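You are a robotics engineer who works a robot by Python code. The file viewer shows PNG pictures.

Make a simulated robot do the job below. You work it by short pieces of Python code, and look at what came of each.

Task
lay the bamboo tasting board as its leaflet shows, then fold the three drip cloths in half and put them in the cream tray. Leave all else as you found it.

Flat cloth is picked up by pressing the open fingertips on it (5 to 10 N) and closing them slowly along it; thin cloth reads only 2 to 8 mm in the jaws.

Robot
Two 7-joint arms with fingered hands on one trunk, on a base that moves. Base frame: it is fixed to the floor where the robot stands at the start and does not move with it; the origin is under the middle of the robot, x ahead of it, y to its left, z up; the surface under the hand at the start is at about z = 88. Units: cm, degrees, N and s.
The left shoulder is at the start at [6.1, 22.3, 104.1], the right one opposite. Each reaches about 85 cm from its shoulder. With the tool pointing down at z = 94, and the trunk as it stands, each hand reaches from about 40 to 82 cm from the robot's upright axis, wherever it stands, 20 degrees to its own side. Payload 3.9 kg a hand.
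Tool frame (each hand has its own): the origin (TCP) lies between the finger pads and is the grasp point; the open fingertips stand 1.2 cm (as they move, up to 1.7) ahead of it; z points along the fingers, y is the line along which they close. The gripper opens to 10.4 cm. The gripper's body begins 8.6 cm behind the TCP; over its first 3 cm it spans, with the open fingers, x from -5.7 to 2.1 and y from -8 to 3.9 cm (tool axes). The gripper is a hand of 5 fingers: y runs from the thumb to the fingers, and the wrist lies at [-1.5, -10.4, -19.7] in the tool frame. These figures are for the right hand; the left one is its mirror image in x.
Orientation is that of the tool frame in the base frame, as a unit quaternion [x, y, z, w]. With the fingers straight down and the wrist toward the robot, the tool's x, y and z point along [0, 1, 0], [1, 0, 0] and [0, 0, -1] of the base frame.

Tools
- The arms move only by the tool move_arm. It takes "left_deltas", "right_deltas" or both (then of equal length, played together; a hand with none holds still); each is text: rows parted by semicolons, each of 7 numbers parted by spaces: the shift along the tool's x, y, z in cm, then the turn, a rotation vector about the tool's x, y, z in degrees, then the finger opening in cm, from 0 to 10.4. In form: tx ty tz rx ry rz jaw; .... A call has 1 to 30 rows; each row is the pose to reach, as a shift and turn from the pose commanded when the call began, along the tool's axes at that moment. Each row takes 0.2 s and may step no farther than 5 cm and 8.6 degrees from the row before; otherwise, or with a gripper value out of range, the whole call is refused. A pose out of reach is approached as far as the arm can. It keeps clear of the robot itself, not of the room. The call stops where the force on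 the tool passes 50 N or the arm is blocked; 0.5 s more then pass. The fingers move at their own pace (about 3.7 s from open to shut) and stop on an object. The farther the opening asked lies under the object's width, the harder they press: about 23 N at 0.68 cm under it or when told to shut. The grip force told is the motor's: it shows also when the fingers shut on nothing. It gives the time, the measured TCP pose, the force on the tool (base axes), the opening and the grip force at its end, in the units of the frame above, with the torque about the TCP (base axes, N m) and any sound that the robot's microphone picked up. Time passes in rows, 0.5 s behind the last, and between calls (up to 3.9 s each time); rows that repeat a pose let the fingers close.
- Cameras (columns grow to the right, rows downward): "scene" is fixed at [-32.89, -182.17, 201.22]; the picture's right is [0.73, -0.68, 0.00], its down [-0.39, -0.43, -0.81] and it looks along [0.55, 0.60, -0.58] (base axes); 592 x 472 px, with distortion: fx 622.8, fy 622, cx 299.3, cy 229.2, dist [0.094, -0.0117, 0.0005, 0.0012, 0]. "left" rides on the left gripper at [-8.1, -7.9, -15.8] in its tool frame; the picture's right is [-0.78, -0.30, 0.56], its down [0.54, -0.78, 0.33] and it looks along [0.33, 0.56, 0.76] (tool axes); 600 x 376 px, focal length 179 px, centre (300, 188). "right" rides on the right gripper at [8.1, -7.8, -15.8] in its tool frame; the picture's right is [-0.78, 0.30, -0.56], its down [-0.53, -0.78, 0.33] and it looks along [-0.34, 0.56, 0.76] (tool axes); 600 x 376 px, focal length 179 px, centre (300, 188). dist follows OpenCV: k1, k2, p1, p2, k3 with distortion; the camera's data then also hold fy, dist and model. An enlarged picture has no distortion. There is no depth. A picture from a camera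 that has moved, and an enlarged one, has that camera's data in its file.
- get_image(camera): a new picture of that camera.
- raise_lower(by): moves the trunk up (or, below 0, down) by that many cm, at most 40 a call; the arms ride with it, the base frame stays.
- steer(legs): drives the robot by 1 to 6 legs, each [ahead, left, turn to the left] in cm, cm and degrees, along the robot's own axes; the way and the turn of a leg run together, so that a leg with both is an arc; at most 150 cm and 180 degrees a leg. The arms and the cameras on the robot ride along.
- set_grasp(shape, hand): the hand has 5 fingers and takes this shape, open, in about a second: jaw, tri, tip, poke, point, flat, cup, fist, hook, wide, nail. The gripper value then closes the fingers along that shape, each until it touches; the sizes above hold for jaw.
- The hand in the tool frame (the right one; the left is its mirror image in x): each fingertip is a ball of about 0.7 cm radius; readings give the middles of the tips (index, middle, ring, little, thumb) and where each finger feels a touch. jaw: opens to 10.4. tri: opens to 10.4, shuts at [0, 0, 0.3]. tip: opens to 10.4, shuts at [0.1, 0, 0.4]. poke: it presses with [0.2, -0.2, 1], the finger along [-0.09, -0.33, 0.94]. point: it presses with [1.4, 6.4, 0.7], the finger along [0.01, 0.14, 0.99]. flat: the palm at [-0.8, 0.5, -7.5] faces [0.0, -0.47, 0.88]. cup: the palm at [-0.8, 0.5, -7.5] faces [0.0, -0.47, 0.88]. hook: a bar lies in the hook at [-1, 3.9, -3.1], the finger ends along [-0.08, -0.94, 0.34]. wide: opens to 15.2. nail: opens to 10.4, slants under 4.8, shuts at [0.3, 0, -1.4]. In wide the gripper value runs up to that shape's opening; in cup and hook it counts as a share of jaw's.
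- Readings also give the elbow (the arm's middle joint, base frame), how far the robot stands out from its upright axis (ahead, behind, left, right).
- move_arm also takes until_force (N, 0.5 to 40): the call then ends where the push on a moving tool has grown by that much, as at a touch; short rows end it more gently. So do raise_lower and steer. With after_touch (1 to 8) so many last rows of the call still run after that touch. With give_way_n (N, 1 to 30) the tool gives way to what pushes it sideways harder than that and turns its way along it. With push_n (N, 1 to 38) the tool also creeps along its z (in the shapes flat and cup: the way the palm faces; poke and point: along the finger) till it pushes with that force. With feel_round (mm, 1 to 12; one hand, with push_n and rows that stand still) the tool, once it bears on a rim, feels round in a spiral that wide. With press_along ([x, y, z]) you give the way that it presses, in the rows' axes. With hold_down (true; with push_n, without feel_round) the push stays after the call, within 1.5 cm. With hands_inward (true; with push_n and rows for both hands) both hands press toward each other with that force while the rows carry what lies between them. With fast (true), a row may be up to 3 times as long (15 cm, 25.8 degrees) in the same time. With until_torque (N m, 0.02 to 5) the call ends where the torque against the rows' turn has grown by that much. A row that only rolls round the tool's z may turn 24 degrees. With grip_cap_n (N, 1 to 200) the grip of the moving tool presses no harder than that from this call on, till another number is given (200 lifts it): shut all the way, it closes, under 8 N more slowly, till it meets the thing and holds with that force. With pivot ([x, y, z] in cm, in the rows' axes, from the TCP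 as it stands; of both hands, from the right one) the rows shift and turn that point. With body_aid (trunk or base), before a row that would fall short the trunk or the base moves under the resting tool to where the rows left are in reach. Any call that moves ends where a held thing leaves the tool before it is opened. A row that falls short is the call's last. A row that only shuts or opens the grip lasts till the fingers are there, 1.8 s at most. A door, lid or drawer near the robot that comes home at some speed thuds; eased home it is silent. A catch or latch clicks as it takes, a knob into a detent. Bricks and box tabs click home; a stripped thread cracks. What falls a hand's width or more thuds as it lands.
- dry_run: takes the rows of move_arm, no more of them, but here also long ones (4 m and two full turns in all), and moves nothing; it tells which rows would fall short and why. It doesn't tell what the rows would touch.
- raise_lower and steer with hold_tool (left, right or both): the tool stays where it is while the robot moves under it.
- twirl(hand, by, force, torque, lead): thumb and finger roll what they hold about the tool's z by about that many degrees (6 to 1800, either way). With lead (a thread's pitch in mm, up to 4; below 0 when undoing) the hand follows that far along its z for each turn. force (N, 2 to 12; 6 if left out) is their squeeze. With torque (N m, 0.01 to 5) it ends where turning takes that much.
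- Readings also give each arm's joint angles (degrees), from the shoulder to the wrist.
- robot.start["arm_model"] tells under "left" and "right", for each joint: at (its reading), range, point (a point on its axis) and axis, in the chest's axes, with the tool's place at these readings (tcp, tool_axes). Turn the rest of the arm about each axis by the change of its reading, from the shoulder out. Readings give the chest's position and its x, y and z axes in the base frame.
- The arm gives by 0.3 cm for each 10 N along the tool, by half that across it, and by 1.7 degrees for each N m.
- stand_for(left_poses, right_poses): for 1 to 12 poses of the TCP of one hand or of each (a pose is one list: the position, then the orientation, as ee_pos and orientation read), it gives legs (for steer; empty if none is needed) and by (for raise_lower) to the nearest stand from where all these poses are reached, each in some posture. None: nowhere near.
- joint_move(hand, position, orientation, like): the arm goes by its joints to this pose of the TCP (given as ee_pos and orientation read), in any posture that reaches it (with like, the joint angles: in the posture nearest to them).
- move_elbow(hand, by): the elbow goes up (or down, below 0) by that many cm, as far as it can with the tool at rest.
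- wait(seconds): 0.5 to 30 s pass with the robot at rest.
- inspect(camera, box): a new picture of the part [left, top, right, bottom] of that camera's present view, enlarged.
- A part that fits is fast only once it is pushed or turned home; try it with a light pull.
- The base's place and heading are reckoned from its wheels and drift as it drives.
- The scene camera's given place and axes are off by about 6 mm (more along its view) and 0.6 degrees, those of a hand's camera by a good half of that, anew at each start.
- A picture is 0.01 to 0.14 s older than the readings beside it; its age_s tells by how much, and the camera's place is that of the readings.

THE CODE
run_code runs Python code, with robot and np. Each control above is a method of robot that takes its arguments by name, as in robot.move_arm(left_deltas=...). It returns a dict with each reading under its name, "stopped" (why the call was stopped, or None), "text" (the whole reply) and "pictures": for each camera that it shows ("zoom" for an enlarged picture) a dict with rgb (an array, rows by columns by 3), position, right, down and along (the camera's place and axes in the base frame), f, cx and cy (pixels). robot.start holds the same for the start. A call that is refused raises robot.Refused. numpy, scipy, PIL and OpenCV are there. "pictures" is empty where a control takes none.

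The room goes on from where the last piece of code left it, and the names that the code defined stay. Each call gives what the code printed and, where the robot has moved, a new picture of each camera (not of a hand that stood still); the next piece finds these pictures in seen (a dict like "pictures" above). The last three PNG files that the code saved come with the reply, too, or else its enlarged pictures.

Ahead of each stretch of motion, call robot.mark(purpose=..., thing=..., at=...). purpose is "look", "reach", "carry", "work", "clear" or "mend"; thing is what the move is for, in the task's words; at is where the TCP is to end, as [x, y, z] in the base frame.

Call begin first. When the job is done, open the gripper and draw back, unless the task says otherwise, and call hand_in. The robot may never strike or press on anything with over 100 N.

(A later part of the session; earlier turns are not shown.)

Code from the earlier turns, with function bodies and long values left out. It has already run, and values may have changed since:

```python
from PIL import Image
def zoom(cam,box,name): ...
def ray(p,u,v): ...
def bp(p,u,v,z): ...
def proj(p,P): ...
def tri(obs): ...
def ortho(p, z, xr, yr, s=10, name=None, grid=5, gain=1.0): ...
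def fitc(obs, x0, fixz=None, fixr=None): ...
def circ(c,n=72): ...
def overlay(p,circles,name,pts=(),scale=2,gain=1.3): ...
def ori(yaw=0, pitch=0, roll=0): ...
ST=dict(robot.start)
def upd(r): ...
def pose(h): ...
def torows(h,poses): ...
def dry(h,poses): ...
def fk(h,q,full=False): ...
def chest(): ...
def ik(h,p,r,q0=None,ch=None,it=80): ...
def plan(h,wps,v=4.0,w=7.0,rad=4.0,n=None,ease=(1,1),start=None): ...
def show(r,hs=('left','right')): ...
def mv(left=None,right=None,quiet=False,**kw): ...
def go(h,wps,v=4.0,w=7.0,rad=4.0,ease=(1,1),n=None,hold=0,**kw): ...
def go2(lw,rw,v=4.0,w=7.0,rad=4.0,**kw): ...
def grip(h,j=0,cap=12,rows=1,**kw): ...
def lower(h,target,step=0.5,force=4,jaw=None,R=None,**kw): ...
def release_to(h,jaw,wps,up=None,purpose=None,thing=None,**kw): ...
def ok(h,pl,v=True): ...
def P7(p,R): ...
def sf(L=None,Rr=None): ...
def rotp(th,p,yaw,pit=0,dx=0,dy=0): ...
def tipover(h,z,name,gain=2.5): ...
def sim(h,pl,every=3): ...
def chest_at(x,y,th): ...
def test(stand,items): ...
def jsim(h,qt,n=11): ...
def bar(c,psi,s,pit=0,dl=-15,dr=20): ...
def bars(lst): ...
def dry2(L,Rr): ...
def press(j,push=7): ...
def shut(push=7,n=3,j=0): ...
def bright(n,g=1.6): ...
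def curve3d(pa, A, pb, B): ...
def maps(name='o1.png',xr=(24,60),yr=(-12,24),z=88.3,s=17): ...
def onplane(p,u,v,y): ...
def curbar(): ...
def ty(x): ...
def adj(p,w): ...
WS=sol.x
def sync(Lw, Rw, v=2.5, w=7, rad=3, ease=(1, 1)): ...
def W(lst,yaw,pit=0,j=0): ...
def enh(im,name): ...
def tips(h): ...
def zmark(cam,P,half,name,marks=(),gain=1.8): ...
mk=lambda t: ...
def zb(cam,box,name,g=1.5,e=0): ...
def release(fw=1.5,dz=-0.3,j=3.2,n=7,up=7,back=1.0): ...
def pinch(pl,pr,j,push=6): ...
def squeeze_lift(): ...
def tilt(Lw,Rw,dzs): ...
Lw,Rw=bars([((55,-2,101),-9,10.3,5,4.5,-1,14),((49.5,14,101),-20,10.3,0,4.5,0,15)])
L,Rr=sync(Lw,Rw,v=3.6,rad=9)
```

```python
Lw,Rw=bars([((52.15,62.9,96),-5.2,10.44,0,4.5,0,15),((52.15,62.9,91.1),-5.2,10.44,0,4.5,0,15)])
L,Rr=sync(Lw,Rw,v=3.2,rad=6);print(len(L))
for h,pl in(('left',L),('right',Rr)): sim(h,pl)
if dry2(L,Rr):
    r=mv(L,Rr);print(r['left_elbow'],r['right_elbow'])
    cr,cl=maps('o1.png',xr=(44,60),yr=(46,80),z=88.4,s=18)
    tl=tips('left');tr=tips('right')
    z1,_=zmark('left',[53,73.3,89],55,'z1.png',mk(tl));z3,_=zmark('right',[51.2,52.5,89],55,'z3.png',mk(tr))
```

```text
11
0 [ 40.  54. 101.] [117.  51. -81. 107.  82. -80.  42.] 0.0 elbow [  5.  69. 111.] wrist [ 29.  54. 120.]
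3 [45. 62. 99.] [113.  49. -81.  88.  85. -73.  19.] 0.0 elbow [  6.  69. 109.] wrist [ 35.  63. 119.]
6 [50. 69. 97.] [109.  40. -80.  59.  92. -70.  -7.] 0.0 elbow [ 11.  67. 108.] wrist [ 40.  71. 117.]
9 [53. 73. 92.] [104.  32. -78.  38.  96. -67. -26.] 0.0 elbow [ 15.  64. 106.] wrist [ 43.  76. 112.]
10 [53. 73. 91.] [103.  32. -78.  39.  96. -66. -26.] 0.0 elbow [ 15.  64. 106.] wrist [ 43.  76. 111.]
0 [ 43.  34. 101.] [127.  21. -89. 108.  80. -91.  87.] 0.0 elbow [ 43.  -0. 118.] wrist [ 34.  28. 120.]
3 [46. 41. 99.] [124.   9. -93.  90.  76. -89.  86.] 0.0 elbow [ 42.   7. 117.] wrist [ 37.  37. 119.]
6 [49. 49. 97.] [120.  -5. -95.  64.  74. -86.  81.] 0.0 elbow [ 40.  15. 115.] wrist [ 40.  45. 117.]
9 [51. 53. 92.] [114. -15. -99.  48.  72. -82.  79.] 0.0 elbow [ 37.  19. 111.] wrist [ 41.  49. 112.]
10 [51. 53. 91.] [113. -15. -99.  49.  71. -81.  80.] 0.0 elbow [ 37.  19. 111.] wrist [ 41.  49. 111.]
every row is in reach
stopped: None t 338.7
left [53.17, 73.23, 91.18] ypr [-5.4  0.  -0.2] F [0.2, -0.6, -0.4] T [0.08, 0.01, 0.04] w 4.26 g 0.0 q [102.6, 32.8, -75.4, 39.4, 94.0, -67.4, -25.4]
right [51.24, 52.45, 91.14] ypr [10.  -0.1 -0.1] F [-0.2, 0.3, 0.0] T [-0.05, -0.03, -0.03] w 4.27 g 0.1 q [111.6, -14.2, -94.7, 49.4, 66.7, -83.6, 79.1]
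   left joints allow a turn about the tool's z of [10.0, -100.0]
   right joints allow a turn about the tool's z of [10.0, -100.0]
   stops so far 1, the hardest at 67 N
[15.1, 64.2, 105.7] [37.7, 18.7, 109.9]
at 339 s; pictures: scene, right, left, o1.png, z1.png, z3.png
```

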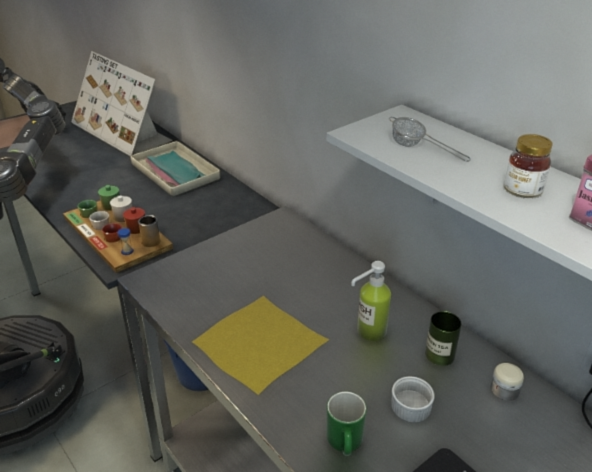

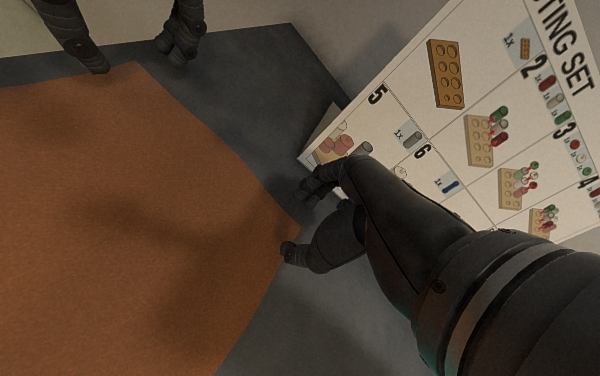

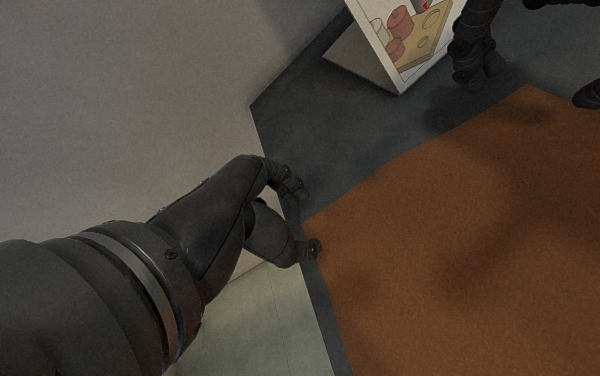

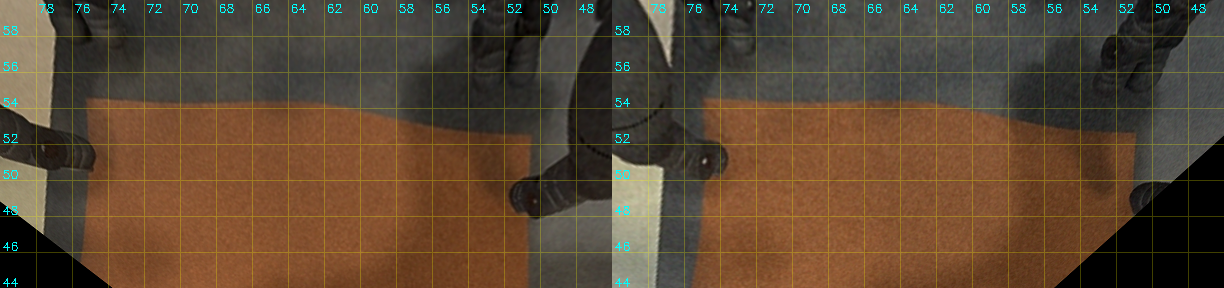

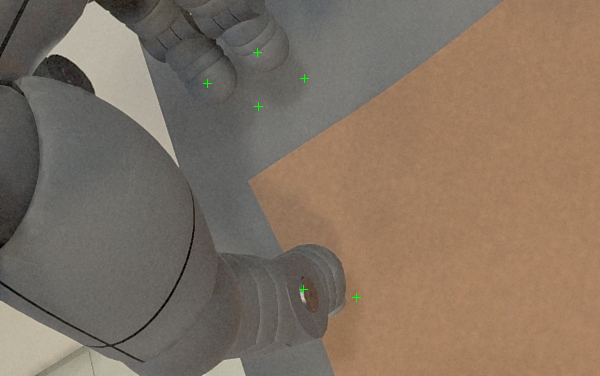

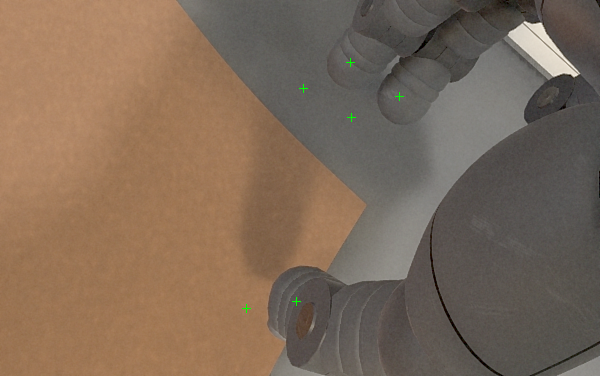

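```python
r=pinch((52.75,72.9),(51.0,52.7),4.5)
z1,_=zmark('left',pose('left')[0],60,'z1.png');z2,_=zmark('left',pose('right')[0],60,'z2.png');z3,_=zmark('right',pose('right')[0],60,'z3.png')
```

```text
stopped: None t 341.1
left [52.66, 72.81, 89.25] ypr [-5.4 -0.   0. ] F [0.5, -1.0, 7.3] T [0.11, 0.23, 0.06] w 4.31 g 0.1 q [100.1, 34.6, -75.2, 43.2, 93.2, -65.5, -23.7]
right [50.96, 52.63, 89.18] ypr [10.  -0.2  0.1] F [-0.3, 0.1, 8.9] T [-0.06, 0.15, -0.04] w 4.5 g 0.0 q [109.3, -14.7, -95.3, 49.2, 65.3, -82.4, 80.1]
   left_mean force [0.52, -1.01, 6.9]
   left_touch [[-1.32, 3.09, 1.15], None, None, None, None]
   right_mean force [-0.18, 0.22, 8.28]
   right_touch [[1.33, 3.14, 1.25], None, None, None, None]
   left joints allow a turn about the tool's z of [10.0, -100.0]
   right joints allow a turn about the tool's z of [10.0, -100.0]
   stops so far 1, the hardest at 67 N
stopped: None t 344.0
left [52.79, 72.72, 89.23] ypr [-5.5  0.3 -0.2] F [0.5, -2.5, 7.7] T [0.02, -0.02, 0.07] w 0.07 g 2.4 q [99.9, 34.6, -74.9, 43.3, 93.3, -65.2, -23.9]
right [51.13, 52.5, 89.16] ypr [ 9.8  0.2 -0. ] F [1.8, -1.9, 8.2] T [-0.06, 0.01, -0.03] w 0.11 g 4.4 q [109.3, -14.6, -95.4, 49.5, 64.9, -82.5, 80.5]
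   left_mean force [0.22, -1.79, 7.32]
   right_mean force [0.5, 0.75, 6.97]
   left joints allow a turn about the tool's z of [10.0, -100.0]
   right joints allow a turn about the tool's z of [10.0, -100.0]
   stops so far 1, the hardest at 67 N
[[-1.02, 0.1, 0.41], [0.89, 0.02, 0.2], [2.54, -0.35, -6.51], [3.74, -0.62, -6.98], [-0.24, -1.21, 0.17]] [[0.7, 0.08, 0.25], [-0.9, -0.08, 0.22], [-2.57, -0.6, -6.44], [-3.68, -0.59, -6.89], [0.17, -1.32, 0.16]]
at 344 s; pictures: scene, right, left, z1.png, z2.png, z3.png
```

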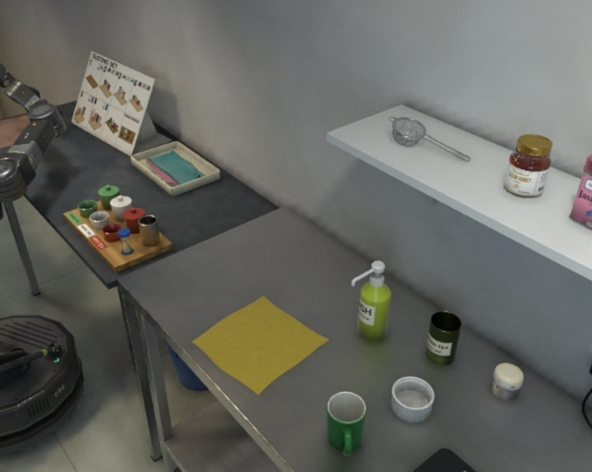

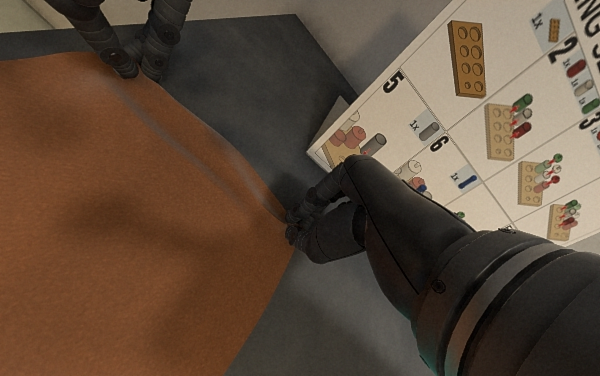

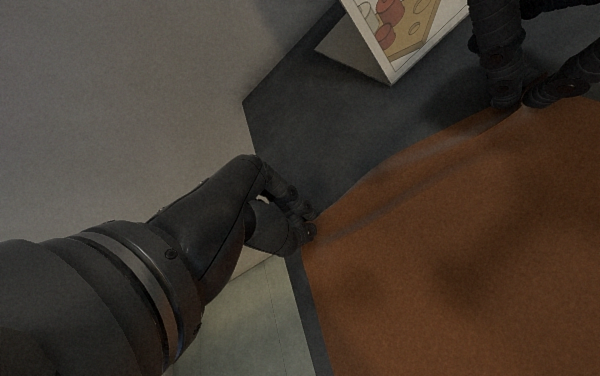

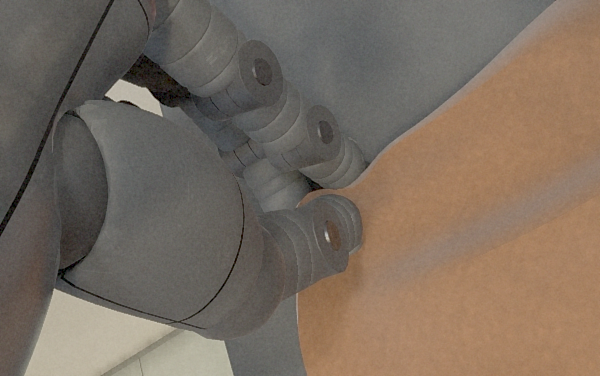

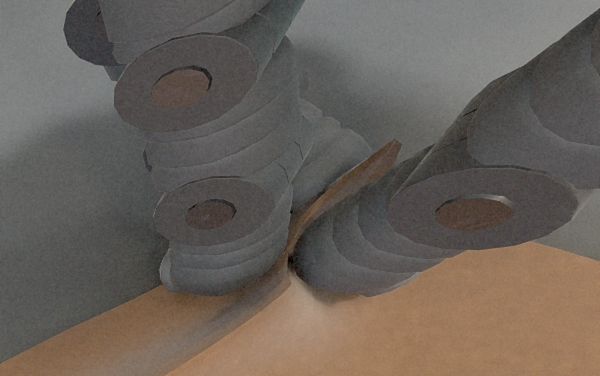

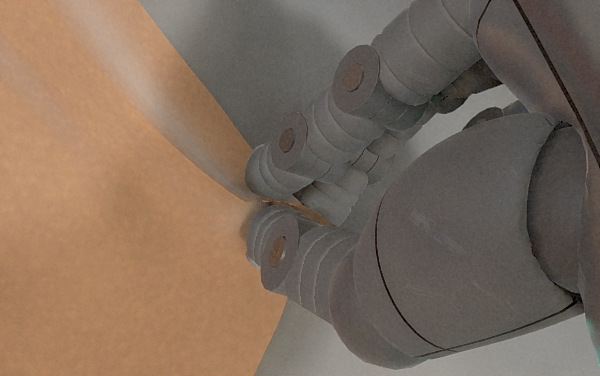

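```python
robot.mark(purpose='carry',thing='brown drip cloth',at=[74.5,4.0,114])
r=squeeze_lift()
z1,_=zmark('left',pose('left')[0],80,'z1.png');z3,_=zmark('right',pose('right')[0],80,'z3.png');print(curbar())
```

```text
stopped: None t 347.8
left [51.61, 72.89, 93.29] ypr [-5.4  0.  -0.2] F [0.0, -0.4, -0.4] T [0.04, -0.02, 0.03] w 0.0 g 22.7 q [103.6, 36.4, -73.9, 46.1, 92.3, -69.8, -21.5]
right [49.96, 52.66, 93.13] ypr [10.  -0.1 -0.1] F [-0.4, 0.3, -0.2] T [-0.04, -0.07, -0.04] w 0.0 g 23.0 q [111.2, -14.8, -88.7, 50.0, 62.6, -88.1, 78.3]
   left joints allow a turn about the tool's z of [20.0, -110.0]
   right joints allow a turn about the tool's z of [10.0, -100.0]
   stops so far 1, the hardest at 67 N
(array([50.785, 62.775, 93.21 ]), np.float64(-4.662839105843936), np.float64(10.148903881700726), np.float64(-0.7666533716314614), np.float64(14.64086724685851))
at 349 s; pictures: scene, right, left, z1.png, z3.png
```

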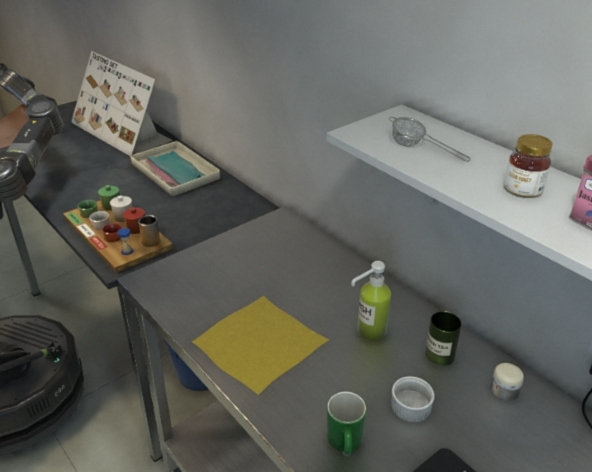

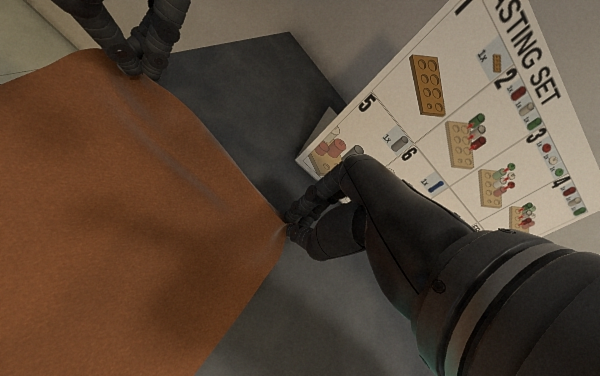

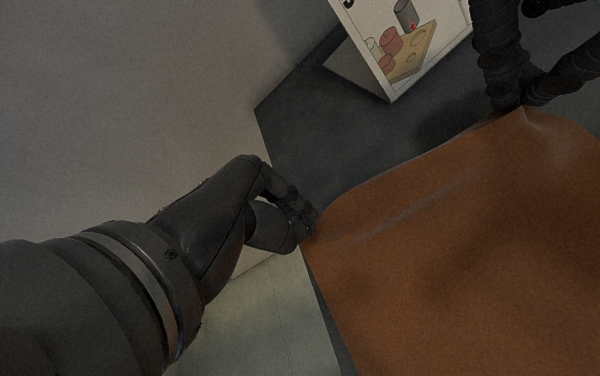

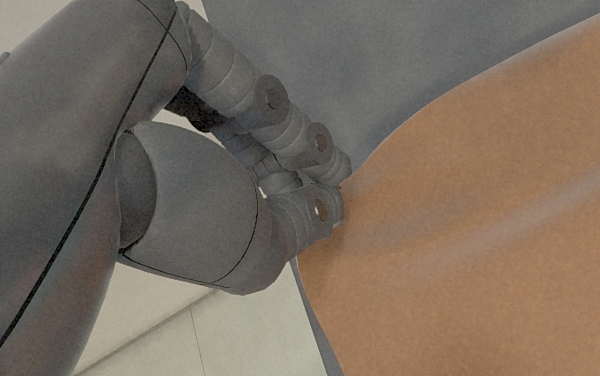

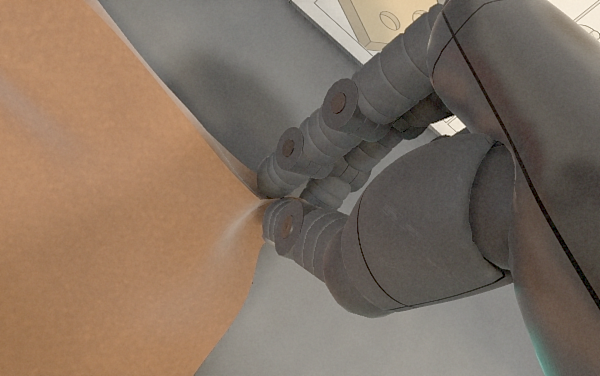

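```python
Lw,Rw=bars([((45.5,57,114),0,10.2,4,0,-1,14),((49,36,118),22,10.25,8,0,-2,13)])
L,Rr=sync(Lw,Rw,v=3.0,rad=9);print(len(L))
for h,pl in(('left',L),('right',Rr)): sim(h,pl)
if dry2(L,Rr):
    r=mv(L,Rr);print(r['left_elbow'],r['right_elbow'])
    if not r['stopped']:
        r=upd(robot.steer(legs=[[-0.1,-5.2,-28.8]]));show(r);print(r['robot x, y, heading'],r['left_elbow'],r['right_elbow'])
```

```text
17
0 [51. 73. 94.] [104.  37. -74.  47.  92. -70. -20.] 0.0 elbow [ 13.  66. 106.] wrist [ 41.  75. 114.]
3 [ 49.  71. 102.] [111.  40. -74.  56.  91. -76. -11.] 0.0 elbow [ 11.  67. 109.] wrist [ 38.  73. 121.]
6 [ 47.  68. 109.] [119.  41. -73.  61.  91. -82.  -4.] 0.0 elbow [ 10.  67. 112.] wrist [ 35.  70. 129.]
9 [ 46.  62. 115.] [125.  40. -73.  71.  88. -86.  14.] 0.0 elbow [  9.  66. 115.] wrist [ 33.  62. 133.]
12 [ 45.  54. 117.] [129.  35. -75.  82.  83. -89.  36.] 0.0 elbow [ 11.  64. 118.] wrist [ 33.  52. 135.]
15 [ 45.  46. 118.] [134.  27. -77.  85.  81. -94.  53.] 0.0 elbow [ 13.  61. 121.] wrist [ 32.  43. 136.]
16 [ 45.  46. 118.] [134.  26. -77.  86.  81. -95.  54.] 0.0 elbow [ 13.  60. 121.] wrist [ 32.  42. 136.]
0 [50. 52. 94.] [112. -14. -88.  51.  63. -89.  78.] 0.0 elbow [ 38.  19. 110.] wrist [ 40.  49. 114.]
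3 [ 48.  50. 102.] [119. -11. -84.  57.  66. -95.  77.] 0.0 elbow [ 38.  17. 115.] wrist [ 38.  47. 121.]
6 [ 47.  48. 109.] [ 127.   -8.  -80.   59.   69. -100.   73.] 0.0 elbow [ 37.  15. 119.] wrist [ 36.  44. 129.]
9 [ 47.  42. 115.] [ 130.    3.  -76.   70.   72. -102.   67.] 0.0 elbow [ 39.   9. 121.] wrist [ 36.  37. 133.]
12 [ 50.  34. 117.] [ 130.   18.  -72.   83.   75. -100.   58.] 0.0 elbow [ 42.   1. 120.] wrist [ 39.  27. 135.]
15 [ 53.  27. 118.] [128.  30. -68.  88.  79. -98.  46.] 0.0 elbow [ 43.  -6. 118.] wrist [ 42.  19. 136.]
16 [ 53.  26. 118.] [128.  31. -68.  89.  79. -98.  45.] 0.0 elbow [ 43.  -6. 118.] wrist [ 43.  18. 136.]
every row is in reach
stopped: None t 354.0
left [45.31, 45.41, 117.79] ypr [20.   7.8  0.6] F [-0.1, -0.8, -0.5] T [0.09, -0.04, 0.06] w 0.0 g 23.0 q [134.6, 26.9, -78.0, 85.6, 81.2, -94.2, 54.0]
right [52.74, 26.39, 118.05] ypr [34.8  7.9 -1.7] F [-0.3, 0.4, -0.3] T [-0.03, -0.05, -0.05] w 0.0 g 23.2 q [136.5, 32.6, -79.7, 88.5, 86.1, -90.3, 46.4]
   left joints allow a turn about the tool's z of [110.0, -90.0]
   right joints allow a turn about the tool's z of [100.0, -100.0]
   stops so far 1, the hardest at 67 N
[12.7, 59.8, 121.3] [41.2, -8.1, 121.2]
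stopped: None t 356.1
left [54.91, 14.77, 117.79] ypr [-8.2  8.2  0.5] F [-0.2, -1.1, -0.6] T [0.11, -0.07, 0.13] w 0.0 g 23.8 q [134.7, 27.1, -78.0, 86.0, 81.0, -94.1, 54.4]
right [52.48, -5.39, 117.97] ypr [ 6.5  7.8 -1.7] F [-0.2, 0.5, -0.4] T [-0.04, -0.05, -0.03] w 0.0 g 22.9 q [136.4, 32.5, -79.7, 88.5, 86.1, -90.3, 46.5]
   stops so far 1, the hardest at 67 N
[-0.1, 9.81, -4.3] [33.1, 43.0, 121.3] [26.0, -30.4, 121.1]
at 356 s; pictures: scene, right, left
```

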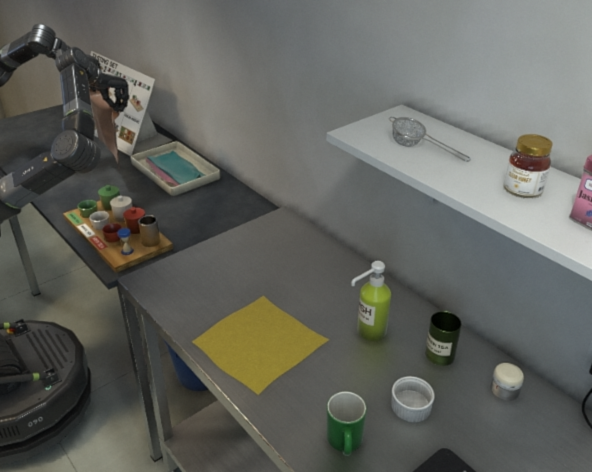

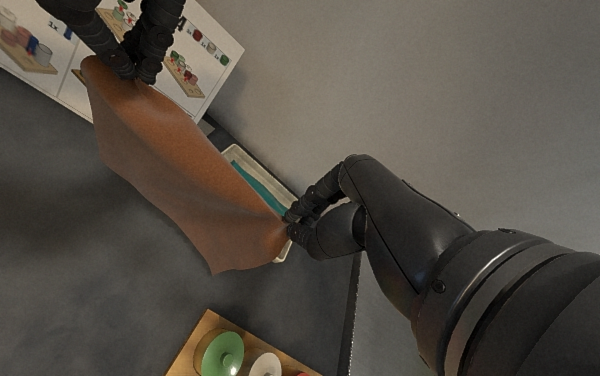

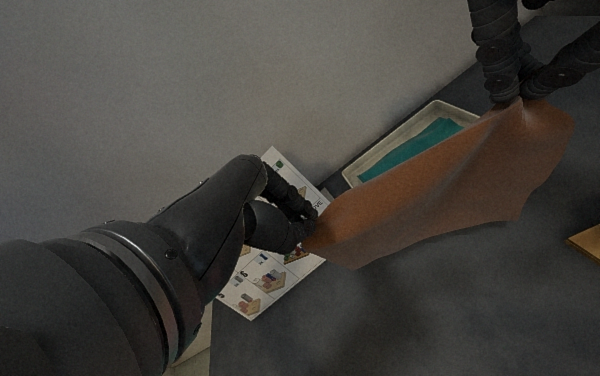

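```python
print(curbar())
Lw,Rw=bars([((60,-4.5,118),-5,10.3,14,0,-2,13),((72,ty(72),117.5),-3.5,10.33,23,0,-2,13)])
L,Rr=sync(Lw,Rw,v=2.4,rad=7);print(len(L))
if dry2(L,Rr):
    r=mv(L,Rr)
```

```text
(array([ 53.695,   4.69 , 117.88 ]), np.float64(-6.873029938341467), np.float64(10.1533602812074), np.float64(-1.3750957391295833), np.float64(13.404476711975143))
12
every row is in reach
stopped: None t 360.7
left [72.66, 4.28, 117.51] ypr [-5.7 22.7  0.9] F [-0.1, -2.1, -0.5] T [0.07, 0.0, 0.17] w 0.0 g 22.9 q [127.8, -0.2, -84.3, 41.5, 63.8, -69.4, 43.5]
right [71.34, -16.33, 117.5] ypr [10.5 22.5 -5.5] F [-0.3, 1.5, -0.4] T [-0.04, -0.05, -0.07] w 0.0 g 23.2 q [124.9, 29.1, -79.5, 56.6, 75.9, -63.8, 14.8]
   left joints allow a turn about the tool's z of [40.0, -30.0]
   right joints allow a turn about the tool's z of [80.0, -40.0]
   stops so far 1, the hardest at 67 N
at 361 s; pictures: scene, right, left
```

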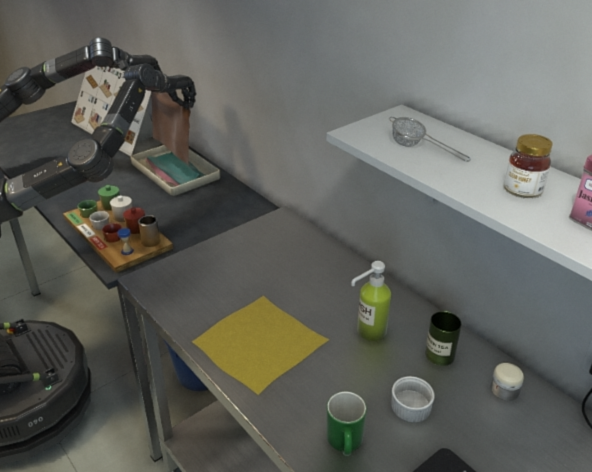

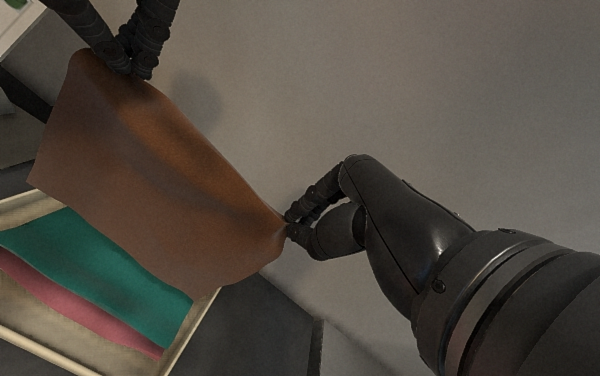

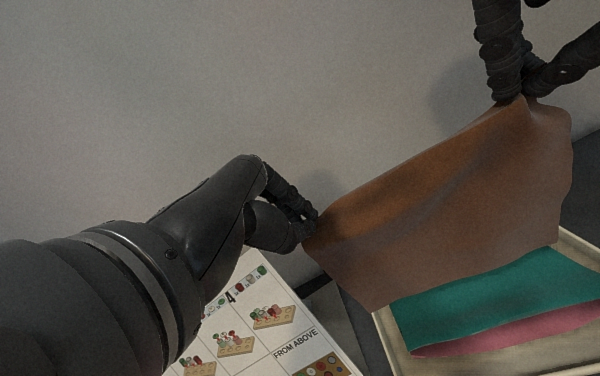

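```python
zs=zoom('scene',[115,75,245,205],'z1.png')
zr=zb('right',[0,60,320,370],'z2.png');zl=zb('left',[290,70,600,370],'z3.png')
```

```text
z1.png (476, 592, 3) {'position': array([ -32.89, -182.17,  201.22]), 'right': array([ 0.7349, -0.6782,  0.    ]), 'down': array([-0.3934, -0.4263, -0.8146]), 'along': array([ 0.5524,  0.5986, -0.5801]), 'f': 2290.8, 'cx': 731.9, 'cy': 564.6, 'age_s': 0.045}
at 363 s; pictures: z1.png, z2.png, z3.png
```

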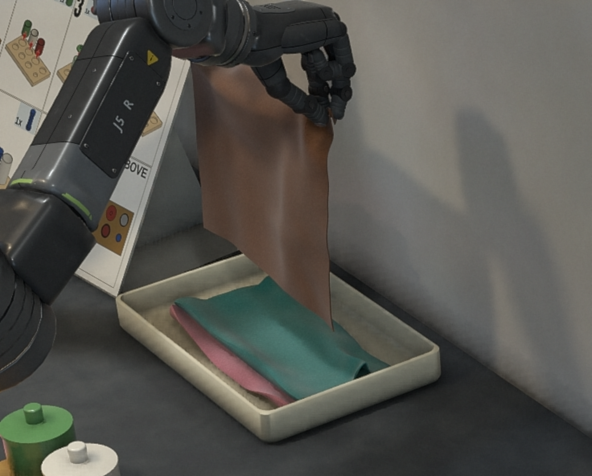

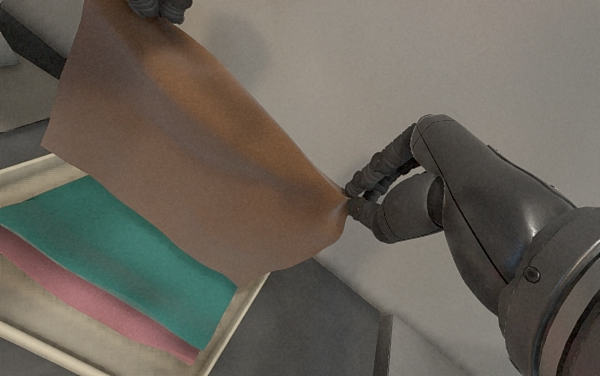

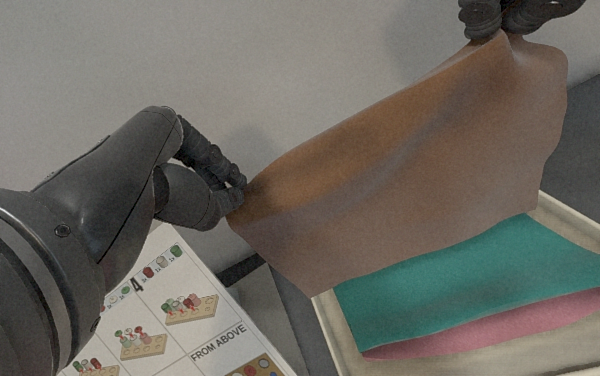

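```python
za=adj(zs,WS)
print('right corner',tri([(za,333,332),(zr,239,287),(zl,536,211)]),tri([(zr,239,287),(zl,536,211)]))
print('left corner',tri([(za,203,226),(zr,42,145),(zl,310,297)]),tri([(zr,42,145),(zl,310,297)]))
for u,v in[(42,145),(90,175),(140,215),(190,256),(239,287)]:
    o,d=ray(zr,u,v);print((o+d*(94.6-o[2])/d[2]).round(1))
print('TCP px',proj(za,pose('right')[0]))
cr,cl=maps('o1.png',xr=(56,82),yr=(-23,11),z=89.7,s=18)
```

```text
right corner (array([ 69.66434868, -16.50928864,  94.85257147]), [array([ 0.6, -0.3]), array([ 0.5, -0.4]), array([1. , 1.4])]) (array([ 69.67103746, -16.49854438,  94.93192282]), [array([ 0.7, -0.7]), array([0.8, 1. ])])
left corner (array([70.8299647 ,  8.16410696, 96.6007499 ]), [array([-0.8, -0.4]), array([6.5, 1. ]), array([-0.8,  2.5])]) (array([69.94156048,  7.2644267 , 98.74330474]), [array([ 4.3, -1.3]), array([0.8, 2.6])])
[71.5  9.6 94.6]
[71.5  4.6 94.6]
[70.7 -2.  94.6]
[69.8 -9.4 94.6]
[ 69.7 -16.5  94.6]
TCP px [323.39212207 104.3155356 ]
at 363 s; pictures: o1.png
```

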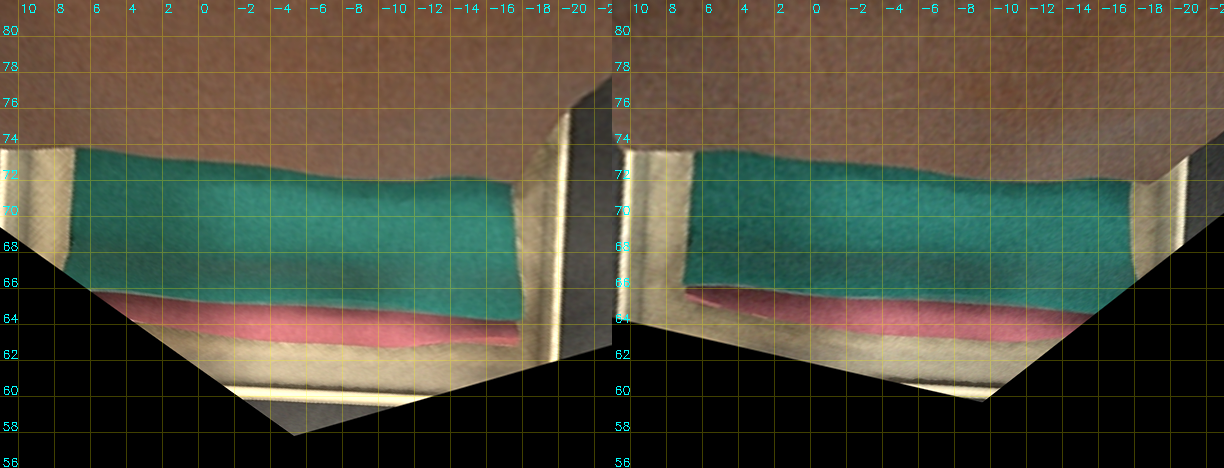

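```python
WS2=WS.copy();WS2[3:]+=[0.1,0.7,0]
za=adj(zs,WS2)
print('right corner',tri([(za,333,332),(zr,239,287),(zl,536,211)]))
print('left corner',tri([(za,203,226),(zr,42,145),(zl,310,297)]))
zr2=zb('right',[0,20,200,200],'z1.png',g=1.8,e=1.6);zl2=zb('left',[270,180,400,330],'z2.png',g=1.8,e=1.6);zl3=zb('left',[440,70,600,260],'z3.png',g=1.8,e=1.6)
```

```text
right corner (array([ 69.49494626, -16.37843059,  95.224972  ]), [array([ 1.3, -0.7]), array([ 0. , -0.4]), array([1.9, 1.7])])
left corner (array([70.58553558,  7.98427814, 97.06573682]), [array([ 0.3, -0.6]), array([5.2, 0.7]), array([-0.4,  3. ])])
at 363 s; pictures: z1.png, z2.png, z3.png
```

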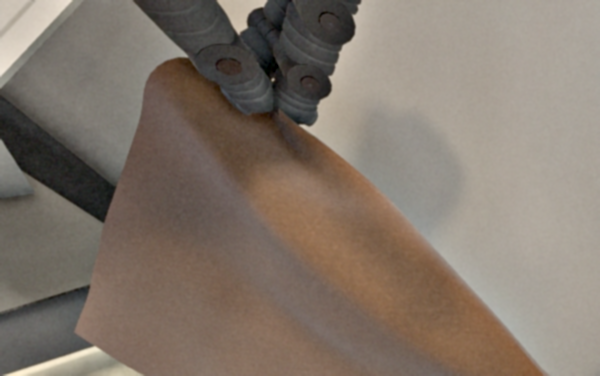

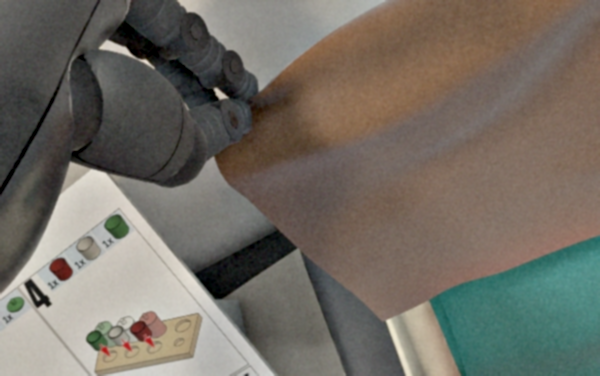

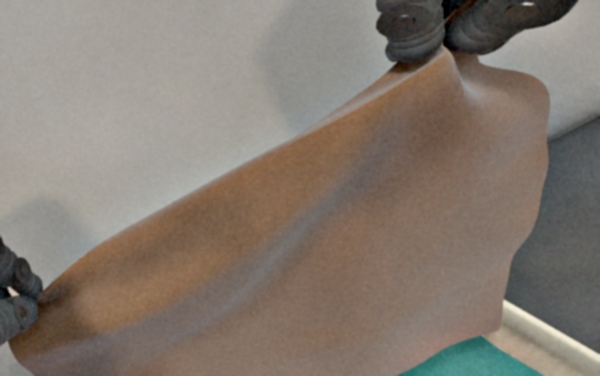

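```python
dy=0.45;s=10.28
Lw,Rw=bars([((76.5,ty(76.2)+dy,111.5),-4.3,s,26,0,-2,13),((75.6,ty(76)+dy,110.1),-4.3,s,26,0,-2,13),((71.2,ty(71.3)+dy,108.1),-4.3,s,22,0,-2,13),((62.0,ty(62.3)+dy,99.8),-4.0,s,12,0,-2,13)])
Lw,Rw=tilt(Lw,Rw,[1.8,1.8,1.7,1.0])
L,Rr=sync(Lw,Rw,v=1.2,rad=1.5);print(len(L))
if dry2(L,Rr):
    robot.mark(purpose='work',thing='brown drip cloth',at=list(Lw[-1][0]))
    r=mv(L,Rr)
    zs=zoom('scene',[115,105,235,205],'z1.png')
    cr,cl=maps('o1.png',xr=(56,82),yr=(-23,11),z=90.3,s=18)
```

```text
25
every row is in reach
stopped: None t 367.9
left [62.78, 5.38, 99.79] ypr [-5.9 12.4  0.4] F [-0.4, -1.6, -0.9] T [0.07, -0.11, 0.14] w 0.0 g 23.0 q [117.8, 16.7, -90.4, 86.6, 59.6, -78.2, 71.7]
right [61.29, -15.15, 100.77] ypr [ 9.3 11.7 -2.9] F [-0.2, 1.0, -0.5] T [-0.02, -0.07, -0.04] w 0.0 g 23.1 q [115.3, 47.5, -85.2, 95.5, 70.2, -66.6, 38.3]
   left joints allow a turn about the tool's z of [110.0, -90.0]
   right joints allow a turn about the tool's z of [140.0, -110.0]
   stops so far 1, the hardest at 67 N
z1.png (476, 592, 3) {'position': array([ -32.89, -182.17,  201.22]), 'right': array([ 0.7349, -0.6782,  0.    ]), 'down': array([-0.3934, -0.4263, -0.8146]), 'along': array([ 0.5524,  0.5986, -0.5801]), 'f': 2972.8, 'cx': 885.5, 'cy': 591.0, 'age_s': 0.04}
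at 368 s; pictures: scene, right, left, z1.png, o1.png
```

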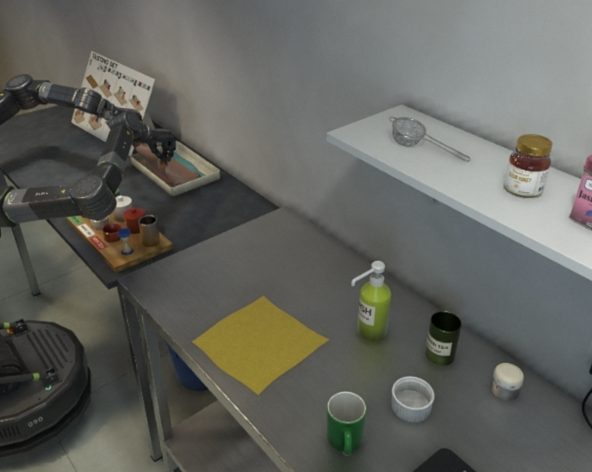

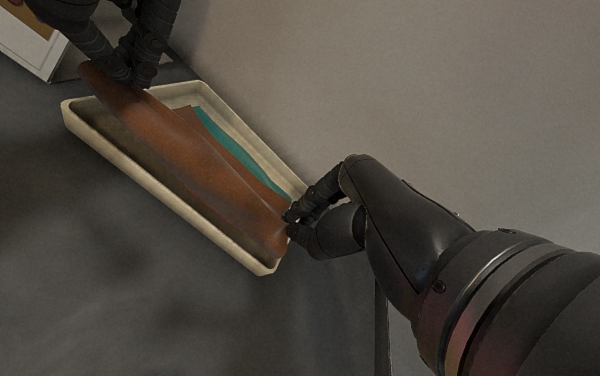

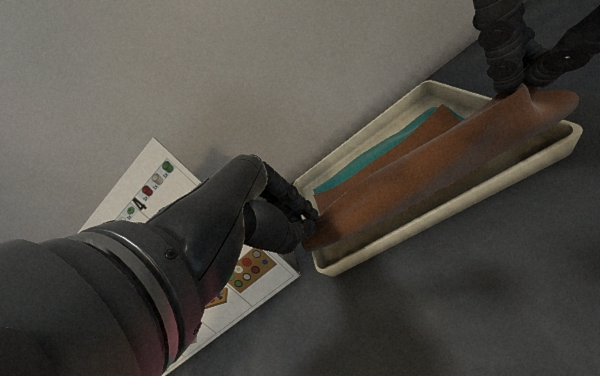

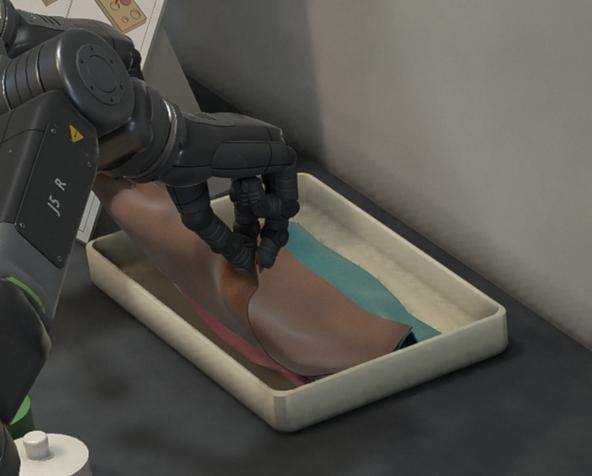

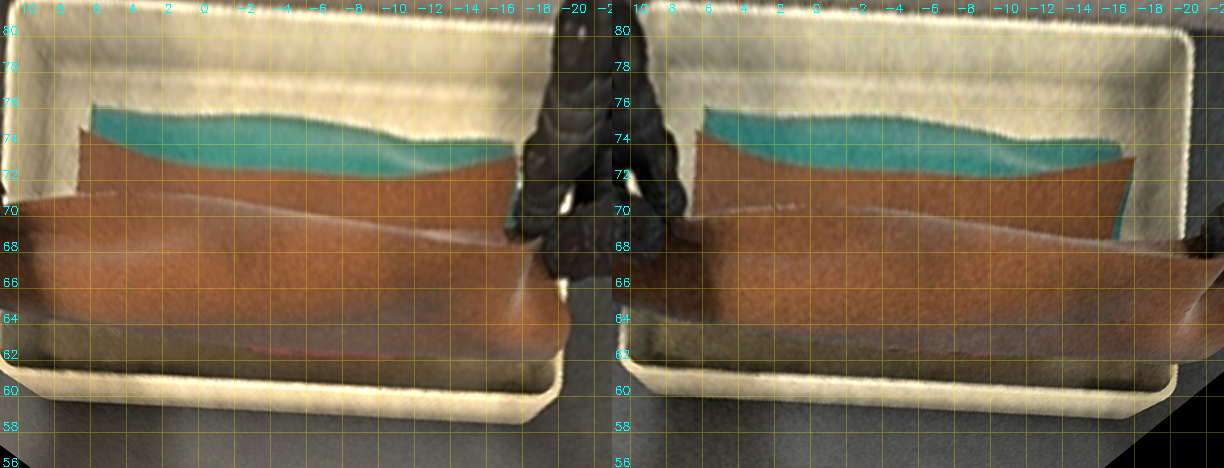

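```python
za=adj(zs,WS2)
def opx(c,x,y,z=90.3): return tuple(proj(c,np.array([x,y,z])))
print('left',tri([(cr,*opx(cr,74.9,6.6)),(cl,*opx(cl,74.8,6.35))]))
print('right',tri([(za,412,326),(cl,*opx(cl,73.3,-18.05))]))
print('right2',tri([(za,412,326),(cl,*opx(cl,73.3,-18.05)),(cr,*opx(cr,73.4,-17.6))]))
```

```text
left (array([73.9041794 ,  6.04420165, 91.19898527]), [array([-0.1,  0.1]), array([-0.1, -0.1])])
right (array([ 72.23311186, -17.28182948,  91.38365768]), [array([ 0.1, -0.1]), array([0.1, 0.1])])
right2 (array([ 72.26487333, -17.23103691,  91.3750772 ]), [array([ 0. , -0.4]), array([-0.4,  0.3]), array([0.1, 0.4])])
at 368 s; pictures: none, as the robot has not moved
```

```python
Lw,Rw=bars([((67.3,-5.4,96.0),-4.4,10.28,10,0,-2,13),((70.2,-5.6,93.3),-4.6,10.28,9,0,-2,13)])
Lw,Rw=tilt(Lw,Rw,[0.4,0])
L,Rr=sync(Lw,Rw,v=1.1,rad=2);print(len(L),Lw[-1][0],Rw[-1][0])
if dry2(L,Rr):
    r=mv(L,Rr)
    zs=zoom('scene',[115,105,235,205],'z1.png')
    cr,cl=maps('o1.png',xr=(56,82),yr=(-23,11),z=91.0,s=18);enh(np.array(Image.open('o1.png')),'o2.png')
```

```text
12 [71.02444494  4.64688687 93.3       ] [ 69.37555506 -15.84688687  93.3       ]
every row is in reach
stopped: None t 370.8
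left [71.0, 4.66, 93.27] ypr [-6.7  9.2  0.3] F [-0.5, -0.7, -0.5] T [0.02, -0.11, 0.08] w 0.0 g 23.3 q [110.0, 9.0, -92.5, 63.0, 60.3, -66.2, 59.0]
right [69.39, -15.8, 93.33] ypr [ 8.8  8.8 -2. ] F [0.1, 0.7, -0.2] T [-0.05, -0.02, -0.03] w 0.0 g 23.0 q [107.5, 37.6, -87.9, 74.5, 71.1, -57.0, 29.2]
   left joints allow a turn about the tool's z of [70.0, -50.0]
   right joints allow a turn about the tool's z of [100.0, -60.0]
   stops so far 1, the hardest at 67 N
z1.png (476, 592, 3) {'position': array([ -32.89, -182.17,  201.22]), 'right': array([ 0.7349, -0.6782,  0.    ]), 'down': array([-0.3934, -0.4263, -0.8146]), 'along': array([ 0.5524,  0.5986, -0.5801]), 'f': 2972.8, 'cx': 885.5, 'cy': 591.0, 'age_s': 0.016}
at 371 s; pictures: scene, right, left, z1.png, o1.png, o2.png
```

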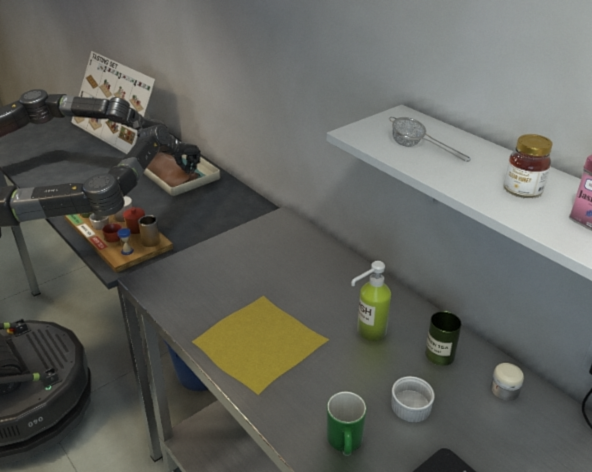

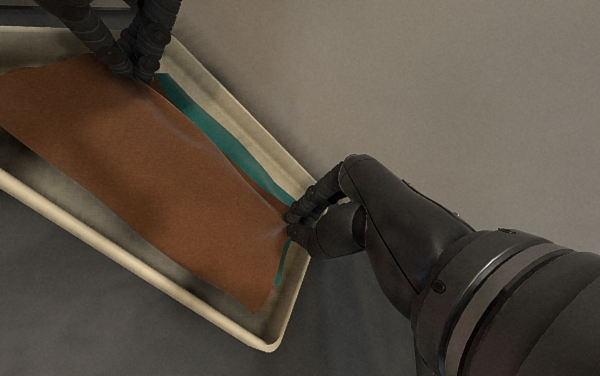

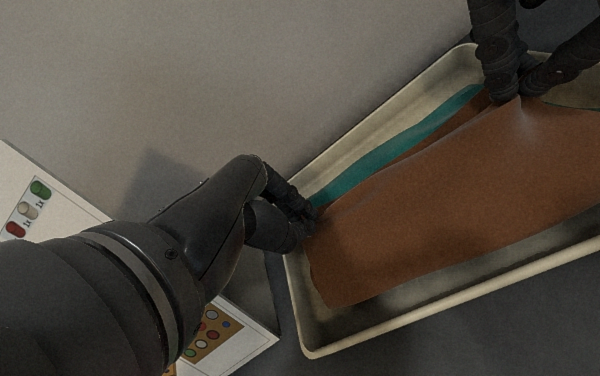

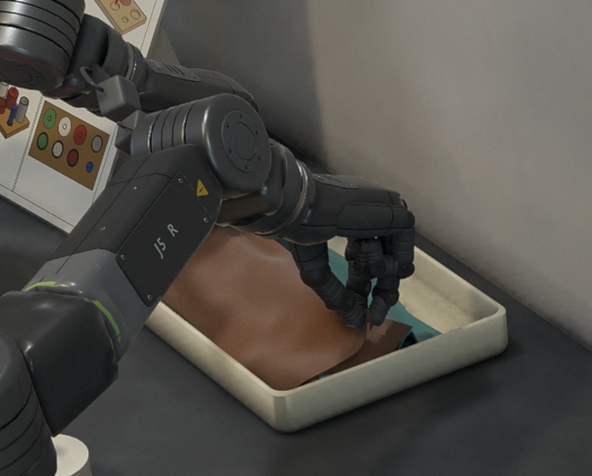

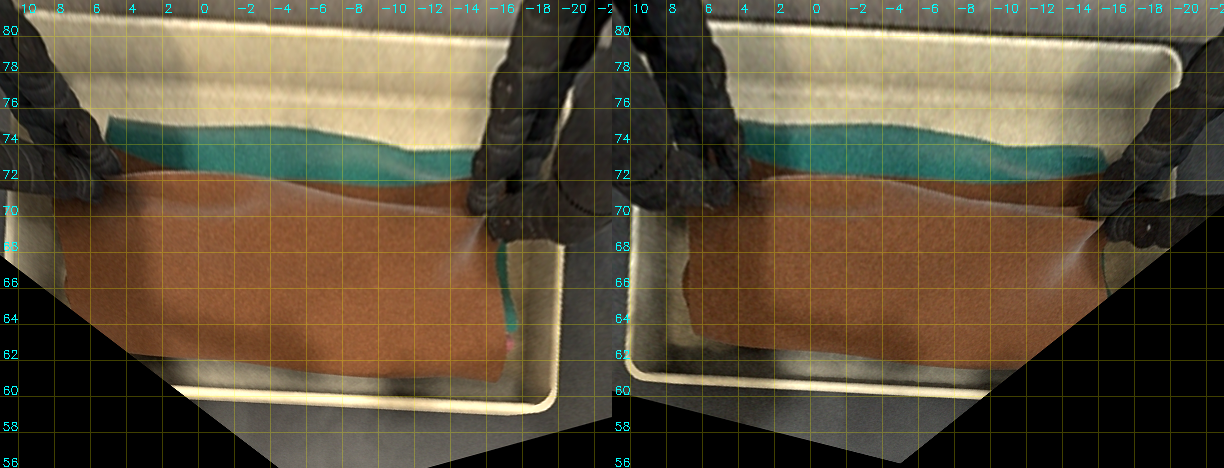

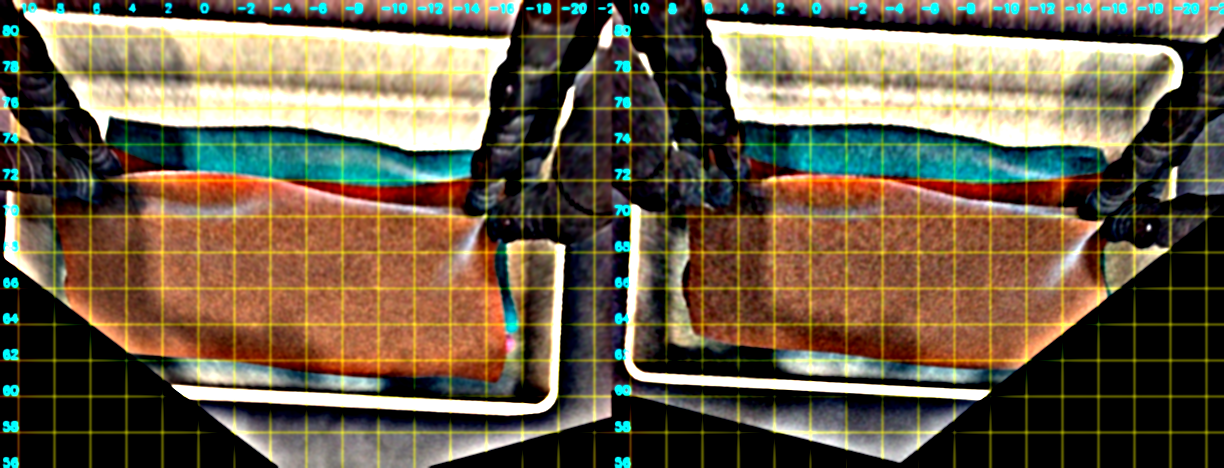

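```python
L,Rr=release(1.3,-0.2,up=8)
off=np.array([0.2,-0.4,-0.1])
L=[(pose('left')[0]+off*t,pose('left')[1],0) for t in(0.5,1)]+[(a[0]+off,a[1],a[2]) for a in L]
Rr=[(pose('right')[0]+off*t,pose('right')[1],0) for t in(0.5,1)]+[(a[0]+off,a[1],a[2]) for a in Rr]
if dry2(L,Rr):
    robot.mark(purpose='clear',thing='brown drip cloth',at=list(L[-1][0]))
    r=mv(L,Rr)
    zs=zoom('scene',[120,125,230,205],'z1.png')
    cr,cl=maps('o1.png',xr=(56,82),yr=(-23,11),z=91.0,s=18);enh(np.array(Image.open('o1.png')),'o2.png')
```

```text
every row is in reach
stopped: None t 375.1
left [71.56, 4.17, 100.92] ypr [-6.7  9.2  0.3] F [-0.2, -0.5, -0.8] T [0.05, -0.08, 0.07] w 3.41 g 0.0 q [116.3, 5.0, -89.5, 53.8, 66.9, -69.7, 50.6]
right [69.93, -16.26, 101.01] ypr [ 8.8  8.8 -2. ] F [-0.2, 0.4, -0.4] T [-0.05, -0.06, -0.04] w 3.35 g 0.1 q [114.3, 34.3, -85.6, 67.0, 77.4, -63.3, 22.4]
   left joints allow a turn about the tool's z of [60.0, -40.0]
   right joints allow a turn about the tool's z of [90.0, -50.0]
   stops so far 1, the hardest at 67 N
z1.png (476, 592, 3) {'position': array([ -32.89, -182.17,  201.22]), 'right': array([ 0.7349, -0.6782,  0.    ]), 'down': array([-0.3934, -0.4263, -0.8146]), 'along': array([ 0.5524,  0.5986, -0.5801]), 'f': 3381.5, 'cx': 967.0, 'cy': 585.7, 'age_s': 0.021}
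at 375 s; pictures: scene, right, left, z1.png, o1.png, o2.png
```

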